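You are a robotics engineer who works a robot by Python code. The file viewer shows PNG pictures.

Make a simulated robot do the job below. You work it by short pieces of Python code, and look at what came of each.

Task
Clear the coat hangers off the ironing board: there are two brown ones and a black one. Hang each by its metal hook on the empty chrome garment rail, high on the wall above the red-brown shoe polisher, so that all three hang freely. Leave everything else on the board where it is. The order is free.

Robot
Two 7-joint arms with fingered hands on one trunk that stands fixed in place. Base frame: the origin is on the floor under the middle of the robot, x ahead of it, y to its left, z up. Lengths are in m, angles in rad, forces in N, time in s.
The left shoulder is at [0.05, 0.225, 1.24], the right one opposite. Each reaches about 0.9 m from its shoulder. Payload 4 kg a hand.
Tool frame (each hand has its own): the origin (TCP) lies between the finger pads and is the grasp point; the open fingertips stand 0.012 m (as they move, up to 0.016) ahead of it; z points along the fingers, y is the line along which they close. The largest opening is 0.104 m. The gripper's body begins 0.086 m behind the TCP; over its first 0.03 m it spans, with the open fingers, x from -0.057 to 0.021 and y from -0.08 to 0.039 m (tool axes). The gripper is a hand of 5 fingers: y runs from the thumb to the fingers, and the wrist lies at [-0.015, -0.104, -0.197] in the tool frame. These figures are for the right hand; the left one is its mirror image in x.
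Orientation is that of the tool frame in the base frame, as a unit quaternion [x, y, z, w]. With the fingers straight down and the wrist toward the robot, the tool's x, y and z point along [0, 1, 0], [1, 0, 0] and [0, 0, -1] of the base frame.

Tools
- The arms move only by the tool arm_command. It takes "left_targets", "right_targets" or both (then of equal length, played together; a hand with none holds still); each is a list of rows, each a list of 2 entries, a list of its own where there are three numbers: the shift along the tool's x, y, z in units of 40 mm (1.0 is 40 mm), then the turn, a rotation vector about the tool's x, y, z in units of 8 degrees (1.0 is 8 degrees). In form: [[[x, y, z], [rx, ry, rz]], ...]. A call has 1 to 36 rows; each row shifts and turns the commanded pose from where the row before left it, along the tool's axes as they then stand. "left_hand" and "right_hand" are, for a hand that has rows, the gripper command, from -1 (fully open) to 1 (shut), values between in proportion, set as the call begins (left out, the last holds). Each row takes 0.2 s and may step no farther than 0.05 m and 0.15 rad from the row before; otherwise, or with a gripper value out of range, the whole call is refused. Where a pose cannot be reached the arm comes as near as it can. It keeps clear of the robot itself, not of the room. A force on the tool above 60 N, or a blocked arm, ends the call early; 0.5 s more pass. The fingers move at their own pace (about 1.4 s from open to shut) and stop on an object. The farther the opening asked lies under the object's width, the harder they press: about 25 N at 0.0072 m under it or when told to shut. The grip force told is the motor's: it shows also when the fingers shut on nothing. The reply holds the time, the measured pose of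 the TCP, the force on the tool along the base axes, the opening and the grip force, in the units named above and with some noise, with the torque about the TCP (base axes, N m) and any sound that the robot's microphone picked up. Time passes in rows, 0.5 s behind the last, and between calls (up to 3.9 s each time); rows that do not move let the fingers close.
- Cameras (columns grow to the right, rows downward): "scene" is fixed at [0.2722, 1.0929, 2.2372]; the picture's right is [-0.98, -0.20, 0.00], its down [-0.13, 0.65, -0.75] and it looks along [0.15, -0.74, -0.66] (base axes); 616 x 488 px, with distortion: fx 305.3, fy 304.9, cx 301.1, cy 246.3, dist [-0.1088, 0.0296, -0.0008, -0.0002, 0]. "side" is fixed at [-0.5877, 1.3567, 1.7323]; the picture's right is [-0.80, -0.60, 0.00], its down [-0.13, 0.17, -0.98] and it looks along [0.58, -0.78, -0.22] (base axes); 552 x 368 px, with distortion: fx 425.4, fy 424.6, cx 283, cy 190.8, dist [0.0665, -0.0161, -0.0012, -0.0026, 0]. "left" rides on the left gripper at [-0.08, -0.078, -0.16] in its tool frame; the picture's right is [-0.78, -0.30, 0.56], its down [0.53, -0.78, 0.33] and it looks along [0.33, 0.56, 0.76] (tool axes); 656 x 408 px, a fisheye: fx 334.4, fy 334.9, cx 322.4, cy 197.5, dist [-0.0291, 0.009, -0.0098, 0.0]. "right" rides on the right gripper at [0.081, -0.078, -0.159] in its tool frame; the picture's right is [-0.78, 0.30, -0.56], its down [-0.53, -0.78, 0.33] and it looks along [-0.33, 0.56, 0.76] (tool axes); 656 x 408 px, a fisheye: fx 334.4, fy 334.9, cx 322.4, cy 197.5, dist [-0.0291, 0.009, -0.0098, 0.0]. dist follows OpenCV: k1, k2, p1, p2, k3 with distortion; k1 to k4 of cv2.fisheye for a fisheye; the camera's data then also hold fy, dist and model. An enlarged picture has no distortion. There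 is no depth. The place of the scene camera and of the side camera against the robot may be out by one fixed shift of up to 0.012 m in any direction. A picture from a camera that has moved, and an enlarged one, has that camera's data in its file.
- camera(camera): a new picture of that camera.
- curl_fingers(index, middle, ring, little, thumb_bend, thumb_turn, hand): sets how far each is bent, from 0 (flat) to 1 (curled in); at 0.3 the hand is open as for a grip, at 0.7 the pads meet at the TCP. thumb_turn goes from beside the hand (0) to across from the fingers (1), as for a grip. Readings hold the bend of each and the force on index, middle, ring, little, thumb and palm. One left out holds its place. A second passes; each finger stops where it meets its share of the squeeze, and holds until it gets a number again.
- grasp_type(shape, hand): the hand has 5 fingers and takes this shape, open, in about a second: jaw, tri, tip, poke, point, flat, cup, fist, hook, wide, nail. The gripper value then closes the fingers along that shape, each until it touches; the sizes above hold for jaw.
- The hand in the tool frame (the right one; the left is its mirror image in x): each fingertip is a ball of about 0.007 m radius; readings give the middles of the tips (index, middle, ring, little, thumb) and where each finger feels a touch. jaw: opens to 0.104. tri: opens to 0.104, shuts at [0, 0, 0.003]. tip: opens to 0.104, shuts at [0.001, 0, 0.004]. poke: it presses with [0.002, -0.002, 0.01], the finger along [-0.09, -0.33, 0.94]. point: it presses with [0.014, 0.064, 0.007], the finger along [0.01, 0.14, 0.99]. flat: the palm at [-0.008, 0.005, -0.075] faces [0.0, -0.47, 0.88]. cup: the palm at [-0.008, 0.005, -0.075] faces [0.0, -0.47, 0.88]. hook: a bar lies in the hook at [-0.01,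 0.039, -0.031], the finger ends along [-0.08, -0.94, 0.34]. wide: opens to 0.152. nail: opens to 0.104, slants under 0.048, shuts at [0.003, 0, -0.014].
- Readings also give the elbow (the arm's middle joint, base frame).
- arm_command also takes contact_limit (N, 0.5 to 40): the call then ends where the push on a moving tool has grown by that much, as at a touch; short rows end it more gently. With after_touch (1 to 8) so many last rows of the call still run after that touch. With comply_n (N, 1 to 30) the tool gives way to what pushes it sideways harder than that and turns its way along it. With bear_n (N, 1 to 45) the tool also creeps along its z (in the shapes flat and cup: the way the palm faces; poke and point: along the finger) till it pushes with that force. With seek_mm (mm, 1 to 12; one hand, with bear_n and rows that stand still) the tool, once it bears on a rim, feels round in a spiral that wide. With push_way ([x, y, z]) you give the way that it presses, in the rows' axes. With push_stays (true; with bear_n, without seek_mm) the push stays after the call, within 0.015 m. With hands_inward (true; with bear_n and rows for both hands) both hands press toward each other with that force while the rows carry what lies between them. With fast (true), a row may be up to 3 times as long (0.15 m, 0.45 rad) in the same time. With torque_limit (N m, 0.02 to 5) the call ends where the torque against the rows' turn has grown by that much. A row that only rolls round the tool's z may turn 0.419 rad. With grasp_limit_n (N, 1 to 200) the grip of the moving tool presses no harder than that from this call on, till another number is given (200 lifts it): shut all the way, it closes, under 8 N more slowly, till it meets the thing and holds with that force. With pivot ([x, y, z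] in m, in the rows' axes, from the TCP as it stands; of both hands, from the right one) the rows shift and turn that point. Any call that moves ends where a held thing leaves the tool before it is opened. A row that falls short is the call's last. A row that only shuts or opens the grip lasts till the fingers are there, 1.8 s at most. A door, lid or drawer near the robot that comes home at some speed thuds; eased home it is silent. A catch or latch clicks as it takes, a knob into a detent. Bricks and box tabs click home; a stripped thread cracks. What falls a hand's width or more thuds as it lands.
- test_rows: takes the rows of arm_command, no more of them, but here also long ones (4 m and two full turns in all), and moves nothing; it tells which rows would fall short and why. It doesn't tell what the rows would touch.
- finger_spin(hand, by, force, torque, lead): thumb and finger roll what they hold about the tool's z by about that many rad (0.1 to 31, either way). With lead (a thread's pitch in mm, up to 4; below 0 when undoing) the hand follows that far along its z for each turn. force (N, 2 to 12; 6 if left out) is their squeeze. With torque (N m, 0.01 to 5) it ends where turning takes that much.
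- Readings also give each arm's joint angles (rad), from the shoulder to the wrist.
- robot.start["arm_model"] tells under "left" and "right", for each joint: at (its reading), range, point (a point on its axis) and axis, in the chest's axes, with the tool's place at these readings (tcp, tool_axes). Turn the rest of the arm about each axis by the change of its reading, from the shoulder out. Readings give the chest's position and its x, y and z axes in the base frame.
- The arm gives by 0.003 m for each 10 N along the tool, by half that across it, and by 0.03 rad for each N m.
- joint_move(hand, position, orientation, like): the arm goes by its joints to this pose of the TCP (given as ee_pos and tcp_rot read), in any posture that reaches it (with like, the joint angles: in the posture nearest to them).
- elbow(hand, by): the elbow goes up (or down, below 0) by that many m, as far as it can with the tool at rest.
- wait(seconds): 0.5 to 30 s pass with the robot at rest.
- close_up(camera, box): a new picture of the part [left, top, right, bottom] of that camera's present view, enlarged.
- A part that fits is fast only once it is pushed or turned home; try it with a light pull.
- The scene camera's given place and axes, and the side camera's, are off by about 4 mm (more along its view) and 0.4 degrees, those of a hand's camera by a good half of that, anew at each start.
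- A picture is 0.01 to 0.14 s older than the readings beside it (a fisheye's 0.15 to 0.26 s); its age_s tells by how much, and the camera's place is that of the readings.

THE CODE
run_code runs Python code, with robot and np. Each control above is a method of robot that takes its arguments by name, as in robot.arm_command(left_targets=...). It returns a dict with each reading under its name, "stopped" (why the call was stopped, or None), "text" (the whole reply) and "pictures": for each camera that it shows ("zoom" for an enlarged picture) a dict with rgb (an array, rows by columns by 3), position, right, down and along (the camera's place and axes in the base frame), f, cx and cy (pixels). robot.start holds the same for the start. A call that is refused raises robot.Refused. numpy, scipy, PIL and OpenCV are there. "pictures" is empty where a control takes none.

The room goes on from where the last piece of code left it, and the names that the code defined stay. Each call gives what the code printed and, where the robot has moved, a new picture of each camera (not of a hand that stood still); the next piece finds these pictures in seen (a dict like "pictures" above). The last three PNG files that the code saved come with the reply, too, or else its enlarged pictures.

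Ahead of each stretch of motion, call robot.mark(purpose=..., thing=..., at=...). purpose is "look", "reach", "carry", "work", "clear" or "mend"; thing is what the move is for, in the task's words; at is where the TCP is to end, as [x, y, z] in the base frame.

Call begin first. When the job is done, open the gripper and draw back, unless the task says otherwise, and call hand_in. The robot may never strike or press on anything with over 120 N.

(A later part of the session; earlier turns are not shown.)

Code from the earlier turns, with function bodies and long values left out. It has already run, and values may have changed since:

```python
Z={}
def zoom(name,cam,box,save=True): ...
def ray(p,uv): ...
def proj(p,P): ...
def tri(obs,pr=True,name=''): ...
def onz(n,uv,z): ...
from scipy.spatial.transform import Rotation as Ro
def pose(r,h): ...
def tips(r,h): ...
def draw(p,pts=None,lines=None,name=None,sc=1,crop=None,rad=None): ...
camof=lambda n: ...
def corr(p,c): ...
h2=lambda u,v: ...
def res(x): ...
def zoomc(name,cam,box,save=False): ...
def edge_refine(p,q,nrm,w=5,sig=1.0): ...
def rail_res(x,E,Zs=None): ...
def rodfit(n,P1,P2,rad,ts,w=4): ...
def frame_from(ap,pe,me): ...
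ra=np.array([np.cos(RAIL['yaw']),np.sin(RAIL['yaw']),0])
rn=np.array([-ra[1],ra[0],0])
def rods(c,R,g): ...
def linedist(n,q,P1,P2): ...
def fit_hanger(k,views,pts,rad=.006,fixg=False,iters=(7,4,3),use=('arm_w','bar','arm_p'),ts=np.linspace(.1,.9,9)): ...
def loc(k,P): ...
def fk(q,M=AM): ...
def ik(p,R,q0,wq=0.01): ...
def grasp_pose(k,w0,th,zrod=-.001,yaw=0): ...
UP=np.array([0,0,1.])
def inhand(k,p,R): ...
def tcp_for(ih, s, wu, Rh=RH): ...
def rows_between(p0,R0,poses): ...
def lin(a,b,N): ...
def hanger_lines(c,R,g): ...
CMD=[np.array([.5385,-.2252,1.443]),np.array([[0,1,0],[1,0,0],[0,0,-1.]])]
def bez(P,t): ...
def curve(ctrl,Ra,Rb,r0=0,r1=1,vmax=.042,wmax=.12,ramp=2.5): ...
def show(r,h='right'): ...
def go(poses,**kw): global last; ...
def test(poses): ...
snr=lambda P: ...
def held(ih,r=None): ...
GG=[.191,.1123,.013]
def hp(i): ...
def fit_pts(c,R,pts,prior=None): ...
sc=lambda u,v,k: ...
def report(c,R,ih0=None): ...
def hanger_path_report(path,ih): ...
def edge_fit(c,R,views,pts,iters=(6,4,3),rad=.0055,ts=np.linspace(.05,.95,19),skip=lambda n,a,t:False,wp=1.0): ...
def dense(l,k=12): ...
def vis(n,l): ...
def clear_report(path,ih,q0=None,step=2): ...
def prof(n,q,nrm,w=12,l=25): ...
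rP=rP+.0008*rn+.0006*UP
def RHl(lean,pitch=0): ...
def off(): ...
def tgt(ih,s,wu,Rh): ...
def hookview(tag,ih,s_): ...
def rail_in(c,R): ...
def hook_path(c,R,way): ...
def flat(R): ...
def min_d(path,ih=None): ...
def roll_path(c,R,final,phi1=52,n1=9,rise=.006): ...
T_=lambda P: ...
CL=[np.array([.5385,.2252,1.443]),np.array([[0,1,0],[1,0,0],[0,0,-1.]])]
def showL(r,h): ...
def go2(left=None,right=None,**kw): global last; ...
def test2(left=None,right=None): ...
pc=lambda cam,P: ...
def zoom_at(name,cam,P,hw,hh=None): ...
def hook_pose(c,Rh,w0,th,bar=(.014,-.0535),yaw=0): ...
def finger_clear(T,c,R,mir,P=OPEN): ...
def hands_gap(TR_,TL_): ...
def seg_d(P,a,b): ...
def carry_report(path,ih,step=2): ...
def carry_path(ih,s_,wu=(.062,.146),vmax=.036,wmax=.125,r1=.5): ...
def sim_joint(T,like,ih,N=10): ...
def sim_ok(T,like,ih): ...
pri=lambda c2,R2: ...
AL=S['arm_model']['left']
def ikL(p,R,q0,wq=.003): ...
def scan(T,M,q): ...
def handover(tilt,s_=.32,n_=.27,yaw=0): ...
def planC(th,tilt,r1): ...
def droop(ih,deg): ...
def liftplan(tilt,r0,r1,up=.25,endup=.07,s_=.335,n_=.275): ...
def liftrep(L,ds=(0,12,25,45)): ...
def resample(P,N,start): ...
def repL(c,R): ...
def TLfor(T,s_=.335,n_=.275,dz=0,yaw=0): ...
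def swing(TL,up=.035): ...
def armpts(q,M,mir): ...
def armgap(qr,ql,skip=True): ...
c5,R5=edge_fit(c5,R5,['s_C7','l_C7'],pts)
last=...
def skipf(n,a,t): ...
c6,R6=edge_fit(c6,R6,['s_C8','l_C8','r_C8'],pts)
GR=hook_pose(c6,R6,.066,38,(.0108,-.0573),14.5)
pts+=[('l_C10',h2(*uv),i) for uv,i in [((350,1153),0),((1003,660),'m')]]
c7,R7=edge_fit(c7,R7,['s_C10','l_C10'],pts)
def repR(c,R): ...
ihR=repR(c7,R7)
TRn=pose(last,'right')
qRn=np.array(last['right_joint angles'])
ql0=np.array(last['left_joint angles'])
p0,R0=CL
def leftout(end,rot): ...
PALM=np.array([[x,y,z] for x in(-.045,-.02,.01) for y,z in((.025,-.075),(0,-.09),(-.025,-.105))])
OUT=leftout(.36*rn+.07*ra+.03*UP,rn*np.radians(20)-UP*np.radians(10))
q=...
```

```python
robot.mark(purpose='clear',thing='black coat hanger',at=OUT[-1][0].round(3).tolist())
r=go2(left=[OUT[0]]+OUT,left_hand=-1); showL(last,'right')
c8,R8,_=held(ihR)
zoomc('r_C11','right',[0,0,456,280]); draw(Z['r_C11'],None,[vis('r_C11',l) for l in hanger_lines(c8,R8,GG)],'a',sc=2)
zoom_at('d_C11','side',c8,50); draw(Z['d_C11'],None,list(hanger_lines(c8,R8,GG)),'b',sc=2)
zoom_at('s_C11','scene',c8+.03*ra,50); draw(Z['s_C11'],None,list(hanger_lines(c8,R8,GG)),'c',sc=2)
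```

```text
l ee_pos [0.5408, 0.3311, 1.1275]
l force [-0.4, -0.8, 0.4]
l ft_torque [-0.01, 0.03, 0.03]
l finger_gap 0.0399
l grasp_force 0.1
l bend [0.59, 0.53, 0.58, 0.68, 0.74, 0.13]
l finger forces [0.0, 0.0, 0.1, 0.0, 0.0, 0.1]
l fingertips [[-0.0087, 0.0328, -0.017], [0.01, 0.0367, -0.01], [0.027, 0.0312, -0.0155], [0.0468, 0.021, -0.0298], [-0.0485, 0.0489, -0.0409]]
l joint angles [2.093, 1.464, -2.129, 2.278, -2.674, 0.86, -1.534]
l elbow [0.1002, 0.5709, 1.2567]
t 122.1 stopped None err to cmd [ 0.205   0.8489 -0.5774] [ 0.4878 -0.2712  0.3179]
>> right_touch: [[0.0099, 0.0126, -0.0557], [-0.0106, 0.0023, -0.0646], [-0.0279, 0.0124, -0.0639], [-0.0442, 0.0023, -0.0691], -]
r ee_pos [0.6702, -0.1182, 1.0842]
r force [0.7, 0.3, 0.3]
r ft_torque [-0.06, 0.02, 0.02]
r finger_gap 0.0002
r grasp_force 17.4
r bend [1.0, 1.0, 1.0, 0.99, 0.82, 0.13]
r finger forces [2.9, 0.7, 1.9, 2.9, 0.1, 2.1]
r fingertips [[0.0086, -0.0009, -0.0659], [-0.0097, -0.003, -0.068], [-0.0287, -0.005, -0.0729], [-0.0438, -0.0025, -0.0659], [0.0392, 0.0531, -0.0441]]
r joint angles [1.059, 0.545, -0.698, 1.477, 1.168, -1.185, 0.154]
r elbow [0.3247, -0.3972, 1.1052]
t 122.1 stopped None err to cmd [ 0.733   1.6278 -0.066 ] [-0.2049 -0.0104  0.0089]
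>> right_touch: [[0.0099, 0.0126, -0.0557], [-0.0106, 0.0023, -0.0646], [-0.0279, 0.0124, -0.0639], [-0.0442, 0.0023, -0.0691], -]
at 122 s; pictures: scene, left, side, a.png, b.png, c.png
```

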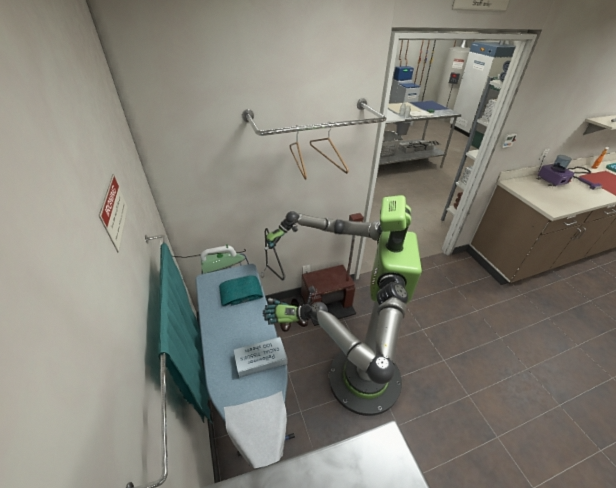

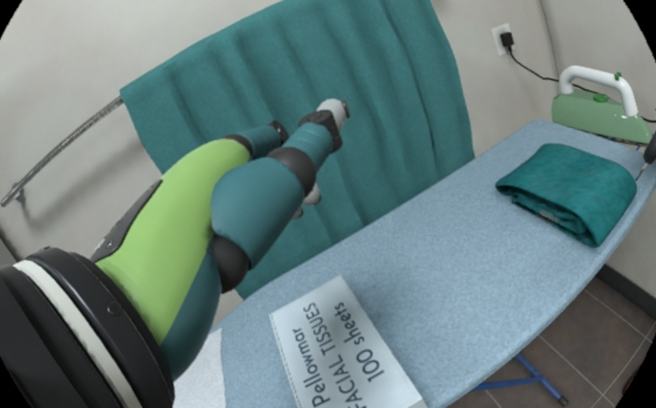

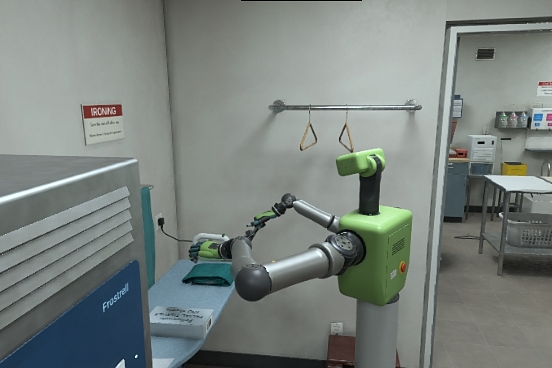

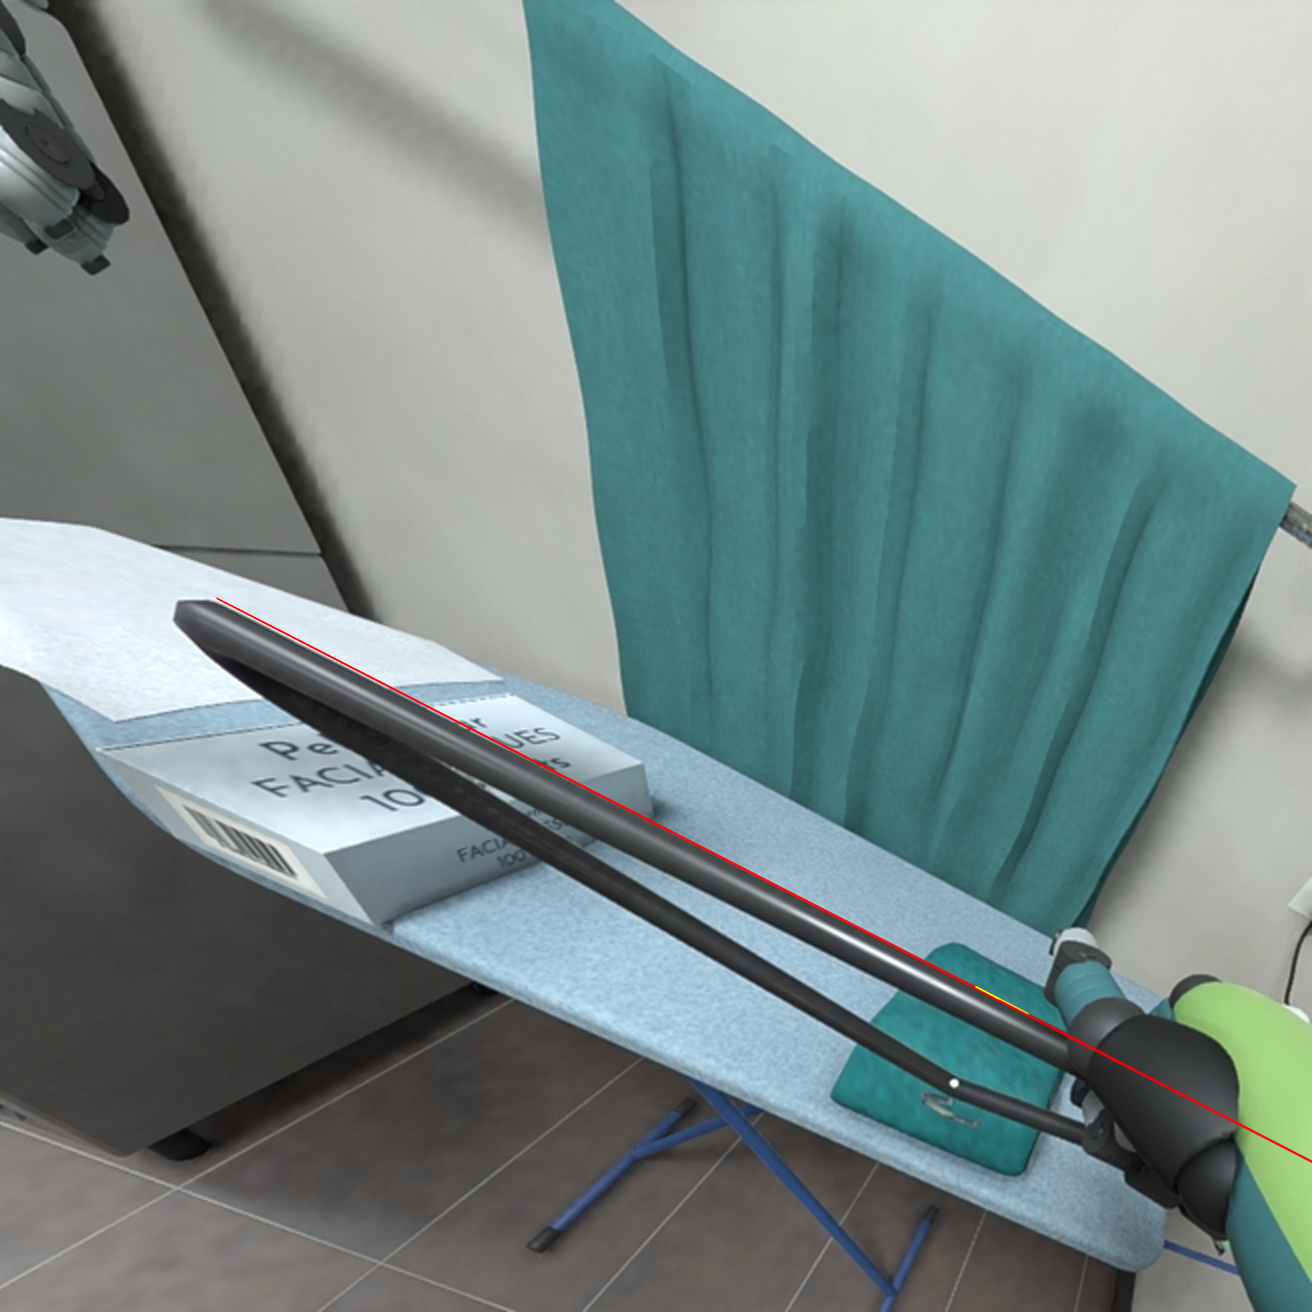

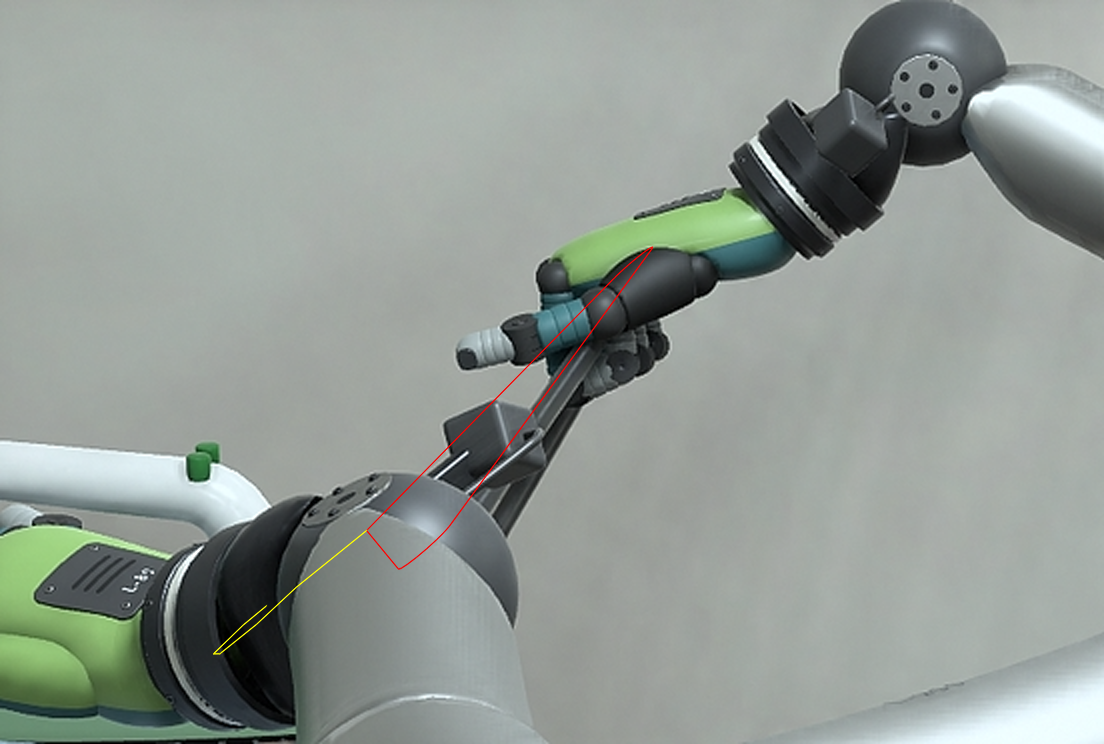

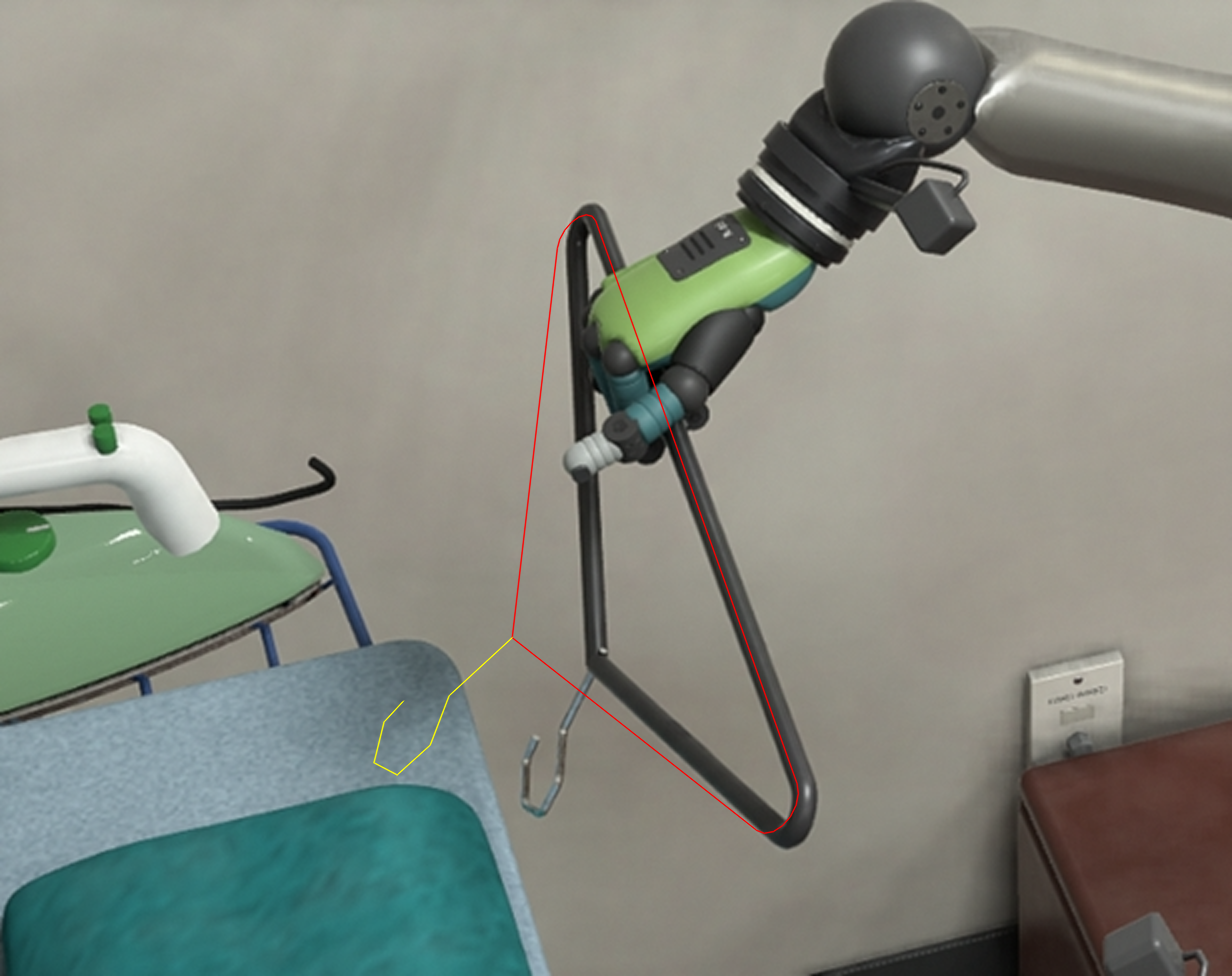

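```python
pts=[('s_C11',h2(*uv),i) for uv,i in [((596,665),0),((563,730),1),((559,780),2),((540,813),3),((526,803),4),((527,762),5),((536,740),6),((797,833),'p'),((589,214),'m')]]
pts+=[('r_C11',h2(*uv),i) for uv,i in [((953,1090),0),((200,622),'p')]]
c9,R9=fit_pts(c8,R8@Ro.from_rotvec([-.45,0,0]).as_matrix(),pts)
c9,R9=edge_fit(c9,R9,['s_C11','r_C11'],pts)
ihR2=repR(c9,R9)
draw(Z['r_C11'],None,[vis('r_C11',l) for l in hanger_lines(c9,R9,GG)],'a',sc=2)
rr=robot.camera(camera='right'); print(rr['text'][:1500])
```

```text
pt rms 1.0
edges 211 med 0.37
R: bar middle snr [[0.3205 0.2716 1.141 ]] axes [[-0.015, -1.0, 0.01], [0.444, -0.016, -0.896], [0.896, -0.009, 0.444]] T 63.6 th 74.5 bar at x=0 [ 0.      0.0066 -0.0591] w 0.0614 w axis [-0.965 -0.018 -0.263] hook [[0.4109 0.2683 0.9586]]
taken
at 122 s; pictures: a.png
```

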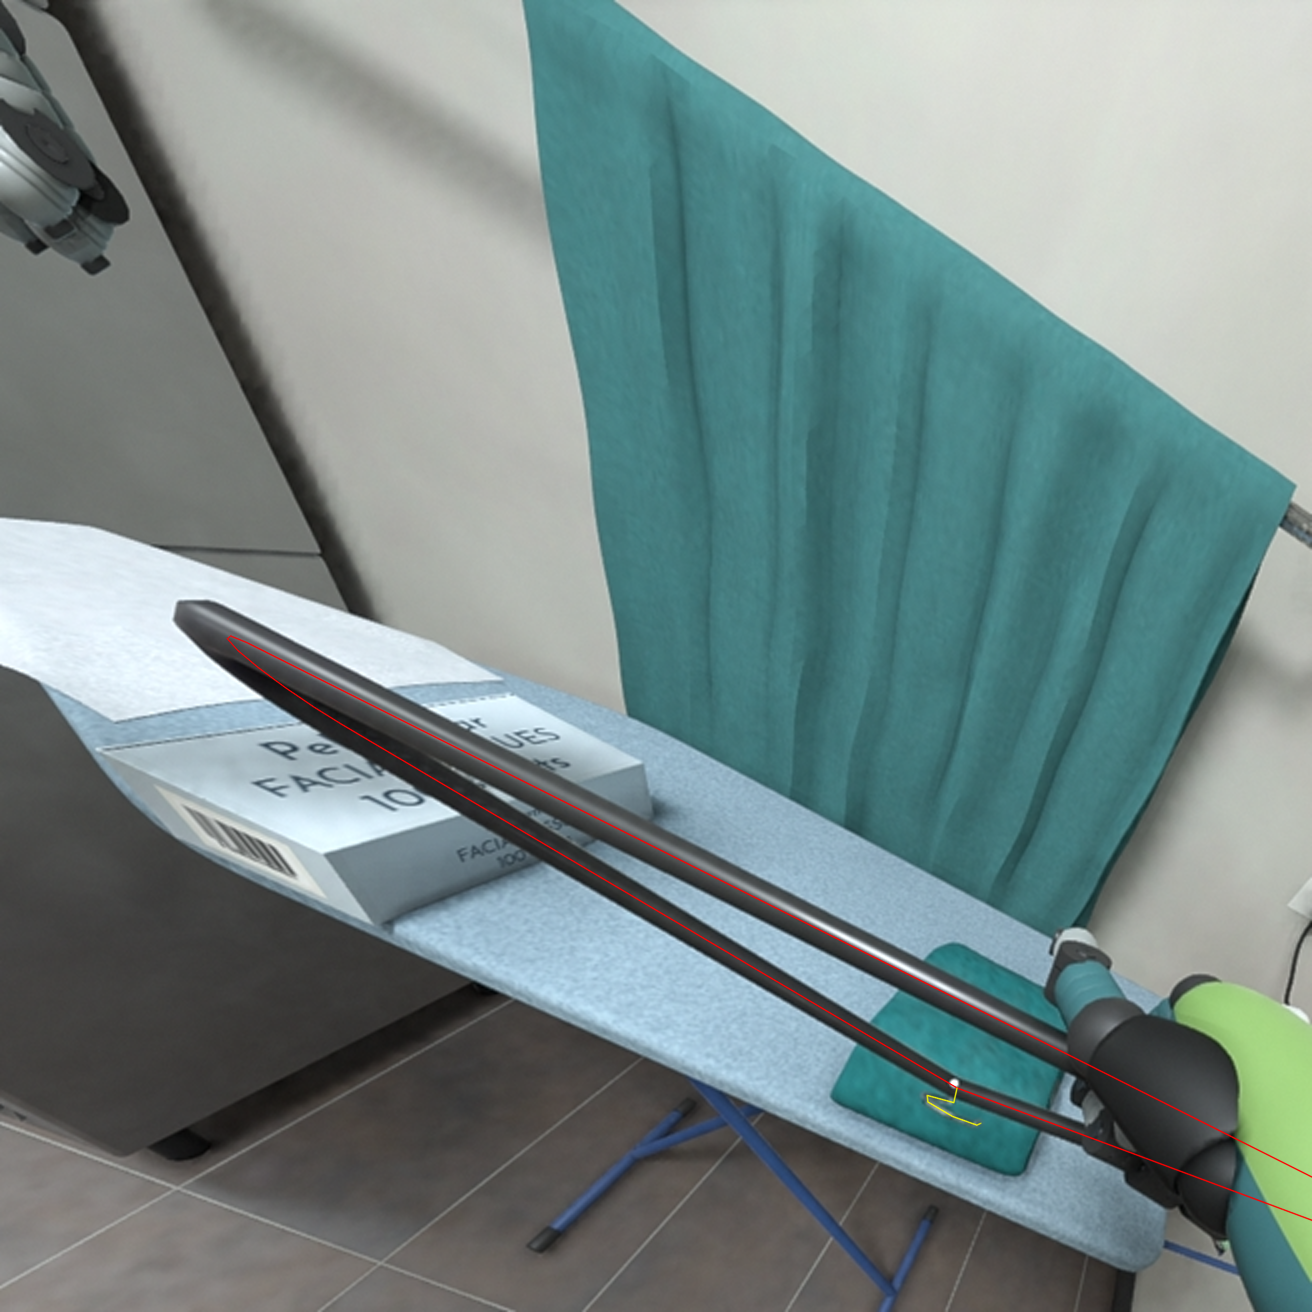

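```python
print('shoulder',snr(np.array([.05,-.225,1.24])),'trunk',snr(np.array([0,0,1.2])))
ih=ihR2
def Tbar(s_,n_,z_,Rh,ih):
    R=Rh@ih[1].T; return rP*[1,1,0]+s_*ra+n_*rn+z_*UP-R@ih[0],R
_,RT=handover(58)
T1=Tbar(.27,.21,1.16,RT,ih)
P1=curve([CMD[0],CMD[0]+.02*UP-.02*ra,T1[0]],CMD[1],T1[1],vmax=.014,ramp=2)
q=qRn.copy()
for T in P1: q,e=ik(*T,q)
qa=q; print(len(P1),qa.round(2),e)
def simj(qa,T,like,ih,show=False):
    q1,e=ik(*T,np.array(like,float),.004); pa=fk(qa)[0]; d=T[0]-pa; o=[]
    for t in np.linspace(0,1,15):
        q=qa+(q1-qa)*t; p,R,J,_=fk(q); tt=np.clip((p-pa)@d/(d@d),0,1)
        b,h=hanger_lines(p+R@ih[0],R@ih[1],GG); P=np.r_[dense(b),dense(h)]
        o.append([np.linalg.norm(p-pa-tt*d),min_d([(p,R)],ih)[0],min(seg_d(P,J[1],J[3]),seg_d(P,J[3],J[5])),snr(P)[:,1].min(),p[2]])
        if show: print(round(t,2),'bar',snr(p+R@ih[0])[0].round(2),'hook',snr(h[4])[0].round(2),'g',((R@ih[1]).T@-UP).round(2),'elb',snr(J[3])[0].round(2),np.round(o[-1],3))
    o=np.array(o); return q1,round(e,3),'off',o[:,0].max().round(3),'hung',o[:,1].min().round(3),'arm',o[:,2].min().round(3),'minn',o[:,3].min().round(2),'sink',(min(pa[2],T[0][2])-o[:,4].min()).round(3)
like=[0.49,0.65,-0.19,1.24,0.41,1.58,0.70]
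for s_,n_,z_,lean in [(.03,.13,1.19,20),(-.05,.08,1.2,20),(-.12,.05,1.21,15),(-.18,.04,1.22,15),(-.05,.04,1.2,10),(-.1,.04,1.2,25)]:
    o=simj(qa,Tbar(s_,n_,z_,RHl(lean),ih),like,ih); print((s_,n_,z_,lean),o[0].round(2),*o[1:])
```

```text
shoulder [[-0.27    0.4322  1.24  ]] trunk [[-0.2046  0.6532  1.2   ]]
8 [ 0.98  0.69 -0.57  1.52  1.32 -1.14 -0.01] 2.6735392609765913e-06
(0.03, 0.13, 1.19, 20) [ 0.47  0.6  -0.18  1.29  0.45  1.58  0.68] 0.0 off 0.182 hung 0.102 arm 0.17 minn -0.13 sink 0.0
(-0.05, 0.08, 1.2, 20) [ 0.35  0.74 -0.04  1.31  0.56  1.61  0.8 ] 0.0 off 0.19 hung 0.085 arm 0.17 minn -0.17 sink 0.0
(-0.12, 0.05, 1.21, 15) [0.27 0.79 0.1  1.31 0.66 1.67 0.9 ] 0.0 off 0.205 hung 0.068 arm 0.17 minn -0.2 sink 0.0
(-0.18, 0.04, 1.22, 15) [0.12 0.82 0.28 1.36 0.7  1.65 0.99] 0.0 off 0.212 hung 0.058 arm 0.17 minn -0.22 sink 0.0
(-0.05, 0.04, 1.2, 10) [ 0.56  0.67 -0.06  1.06  0.59  1.78  0.9 ] 0.0 off 0.22 hung 0.047 arm 0.167 minn -0.21 sink 0.0
(-0.1, 0.04, 1.2, 25) [0.26 0.84 0.03 1.25 0.61 1.63 0.92] 0.0 off 0.198 hung 0.089 arm 0.17 minn -0.21 sink 0.0
at 122 s; pictures: none, as the robot has not moved
```

```python
T2=Tbar(-.03,.10,1.19,RHl(20),ih)
t=robot.test_rows(right_targets=rows_between(CMD[0],CMD[1],P1))['text']
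if 'every row is in reach' in t:
    robot.mark(purpose='carry',thing='black coat hanger',at=tcp_for(ih,-.25,(0,.1868),RHl(3))[0].round(3).tolist())
    r=go2(right=P1,right_hand=1)
    c10,R10,_=held(ihR2)
    zoomc('r_C12','right',[0,0,456,280]); draw(Z['r_C12'],None,[vis('r_C12',l) for l in hanger_lines(c10,R10,GG)],'a',sc=2)
    zoom_at('s_C12','scene',c10+.03*ra,50); draw(Z['s_C12'],None,list(hanger_lines(c10,R10,GG)),'c',sc=2)
    o=simj(np.array(last['right_joint angles']),T2,like,ih,True); print(o)
```

```text
r ee_pos [0.6617, -0.1933, 1.1033]
r force [-0.9, 0.0, -0.7]
r ft_torque [-0.04, -0.06, 0.01]
r finger_gap 0.0002
r grasp_force 25.5
r bend [1.0, 1.0, 1.0, 1.0, 0.82, 0.13]
r finger forces [2.9, 0.5, 2.6, 3.2, 0.0, 3.1]
r fingertips [[0.0072, -0.0011, -0.0647], [-0.0097, -0.003, -0.068], [-0.0283, -0.0071, -0.0749], [-0.044, -0.003, -0.0677], [0.0392, 0.0531, -0.0441]]
r joint angles [0.979, 0.693, -0.571, 1.525, 1.314, -1.145, -0.003]
r elbow [0.2867, -0.4412, 1.0994]
t 124.1 stopped None err to cmd [ 0.6006 -0.4047 -0.1063] [-0.0749 -0.0688 -0.1029]
>> right_touch: [[0.0072, 0.0033, -0.0594], [-0.011, 0.0025, -0.0648], [-0.0261, 0.0106, -0.0643], [-0.0437, 0.0015, -0.0699], -]
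0.0 bar [0.27 0.21 1.16] hook [0.38 0.21 0.99] g [-0.    0.85 -0.53] elb [-0.17  0.13  1.1 ] [0.    0.245 0.17  0.007 1.103]
0.07 bar [0.29 0.18 1.17] hook [0.42 0.18 1.02] g [ 0.05  0.75 -0.66] elb [-0.17  0.13  1.09] [ 0.038  0.256  0.17  -0.018  1.117]
0.14 bar [0.3  0.16 1.19] hook [0.46 0.14 1.06] g [ 0.12  0.64 -0.76] elb [-0.18  0.13  1.08] [ 0.075  0.262  0.17  -0.043  1.135]
0.21 bar [0.31 0.13 1.21] hook [0.48 0.09 1.11] g [ 0.19  0.51 -0.84] elb [-0.18  0.14  1.07] [ 0.11   0.267  0.17  -0.067  1.155]
0.29 bar [0.3  0.1  1.23] hook [0.48 0.05 1.15] g [ 0.26  0.36 -0.9 ] elb [-0.19  0.14  1.06] [ 0.14   0.272  0.17  -0.089  1.176]
0.36 bar [0.28 0.07 1.24] hook [0.47 0.01 1.2 ] g [ 0.32  0.2  -0.92] elb [-0.2   0.14  1.05] [ 0.163  0.278  0.17  -0.109  1.197]
0.43 bar [0.26 0.05 1.26] hook [ 0.45 -0.02  1.25] g [ 0.37  0.04 -0.93] elb [-0.21  0.15  1.05] [ 0.179  0.26   0.17  -0.126  1.218]
0.5 bar [0.23 0.04 1.27] hook [ 0.42 -0.04  1.29] g [ 0.41 -0.12 -0.9 ] elb [-0.22  0.15  1.04] [ 0.186  0.224  0.17  -0.139  1.236]
0.57 bar [0.2  0.03 1.27] hook [ 0.37 -0.05  1.33] g [ 0.42 -0.29 -0.86] elb [-0.22  0.16  1.03] [ 0.184  0.188  0.17  -0.147  1.252]
0.64 bar [0.16 0.03 1.28] hook [ 0.32 -0.05  1.37] g [ 0.42 -0.44 -0.79] elb [-0.23  0.16  1.02] [ 0.172  0.16   0.17  -0.151  1.263]
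0.71 bar [0.12 0.04 1.27] hook [ 0.27 -0.04  1.39] g [ 0.38 -0.59 -0.71] elb [-0.24  0.16  1.02] [ 0.152  0.144  0.17  -0.151  1.27 ]
0.79 bar [0.08 0.05 1.26] hook [ 0.21 -0.02  1.41] g [ 0.32 -0.71 -0.62] elb [-0.25  0.17  1.01] [ 0.124  0.141  0.17  -0.146  1.27 ]
0.86 bar [0.05 0.07 1.24] hook [0.15 0.01 1.41] g [ 0.24 -0.81 -0.53] elb [-0.26  0.17  1.  ] [ 0.088  0.1    0.17  -0.136  1.265]
0.93 bar [0.01 0.08 1.22] hook [0.09 0.05 1.4 ] g [ 0.13 -0.89 -0.43] elb [-0.27  0.18  1.  ] [ 0.047  0.094  0.17  -0.122  1.252]
1.0 bar [-0.03  0.1   1.19] hook [0.04 0.1  1.38] g [-0.   -0.94 -0.34] elb [-0.28  0.18  0.99] [ 0.     0.135  0.17  -0.104  1.233]
(array([ 0.3602,  0.6966, -0.0803,  1.3333,  0.5279,  1.611 ,  0.7474]), np.float64(0.0), 'off', np.float64(0.186), 'hung', np.float64(0.094), 'arm', np.float64(0.17), 'minn', np.float64(-0.15), 'sink', np.float64(0.0))
at 124 s; pictures: scene, right, side, a.png, c.png
```

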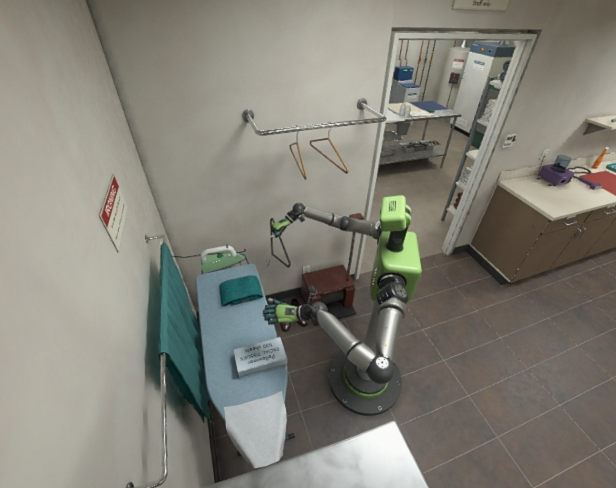

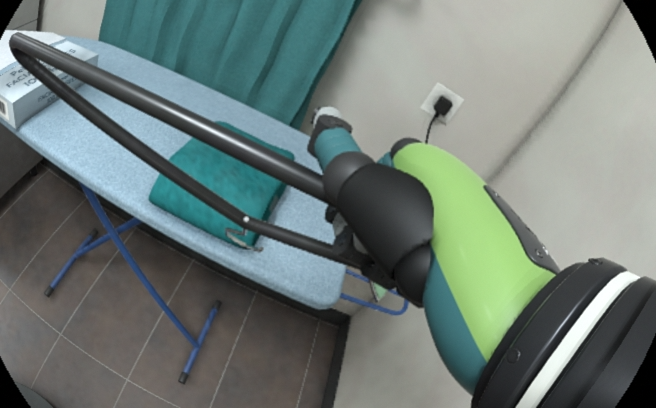

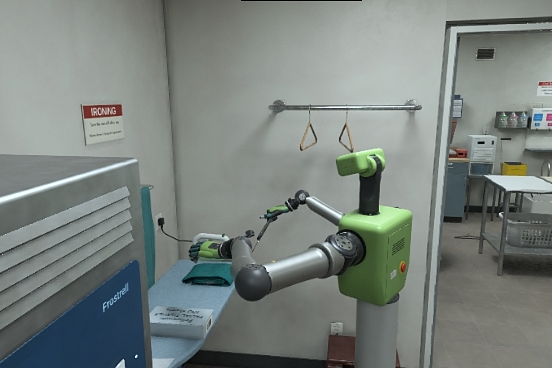

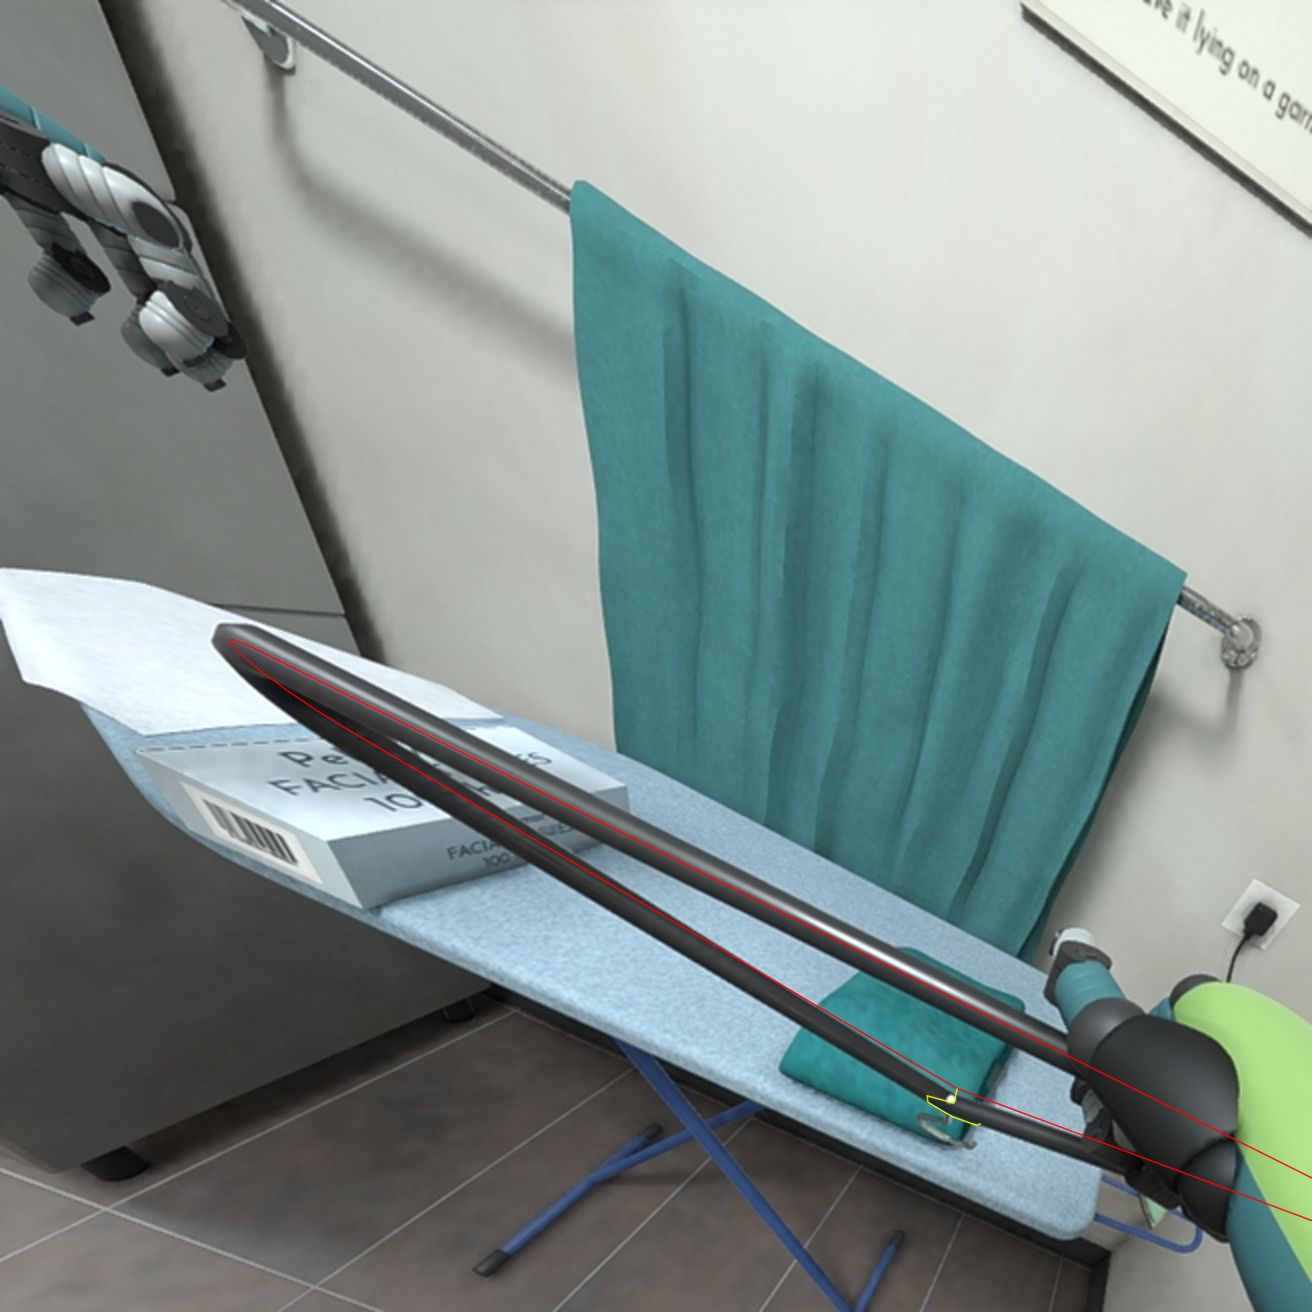

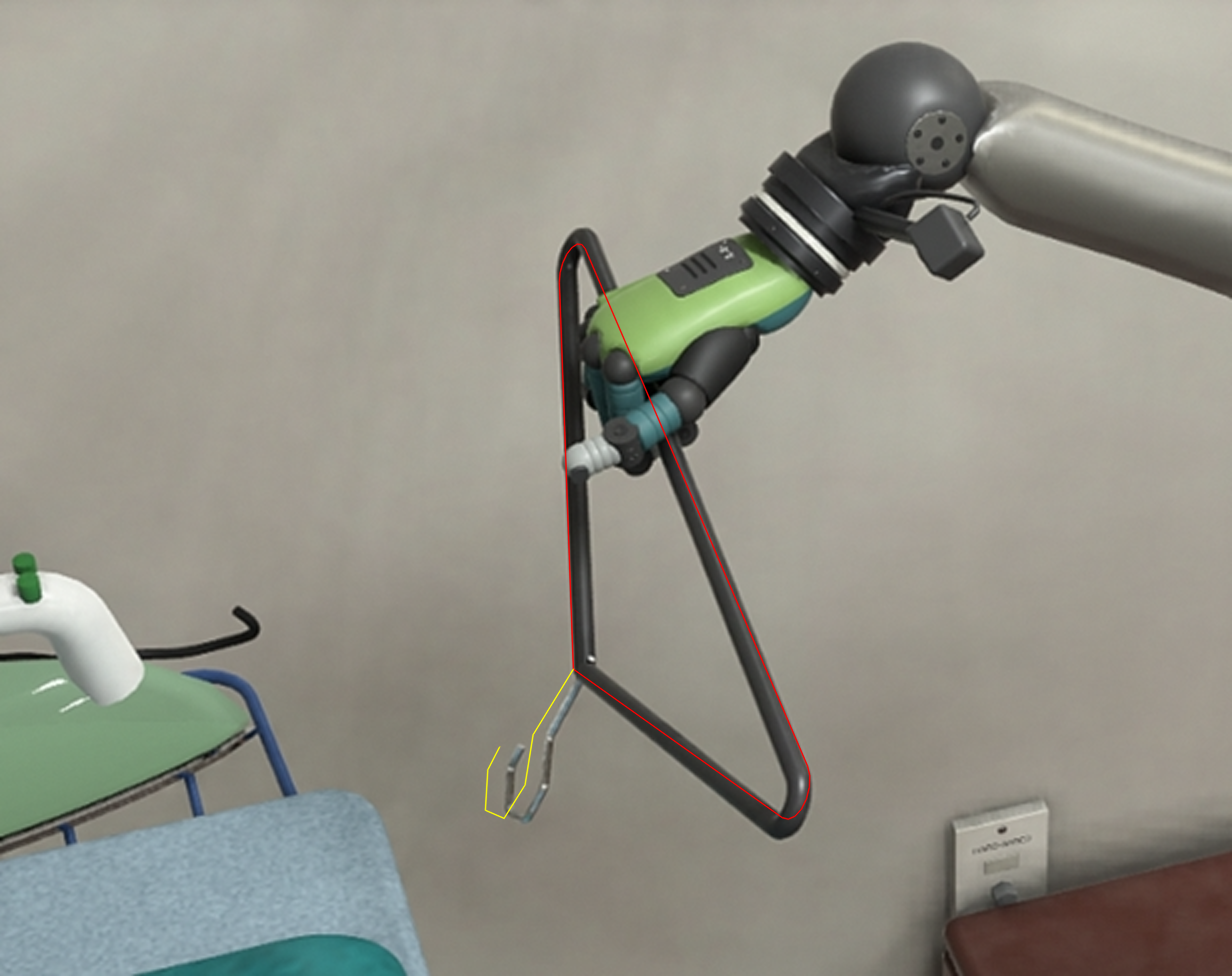

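```python
robot.mark(purpose='carry',thing='black coat hanger',at=tcp_for(ih,-.25,(0,.1868),RHl(3))[0].round(3).tolist())
try:
    last=robot.joint_move(hand='right',position=T2[0].tolist(),orientation=Ro.from_matrix(T2[1]).as_quat().tolist(),like=o[0].tolist())
    CMD[0],CMD[1]=T2; showL(last,'right')
except robot.Refused as ex: print('refused',ex)
c11,R11,_=held(ihR2)
zoomc('r_C13','right',[0,0,456,280]); draw(Z['r_C13'],None,[vis('r_C13',l) for l in hanger_lines(c11,R11,GG)],'a',sc=2)
zoom_at('d_C13','side',c11+.07*UP,50); draw(Z['d_C13'],None,list(hanger_lines(c11,R11,GG)),'b',sc=2)
zoom_at('s_C13','scene',c11+.05*UP,50); draw(Z['s_C13'],None,list(hanger_lines(c11,R11,GG)),'c',sc=2)
```

```text
refused it found no way there; nothing moved
at 124 s; pictures: scene, side, a.png, b.png, c.png
```

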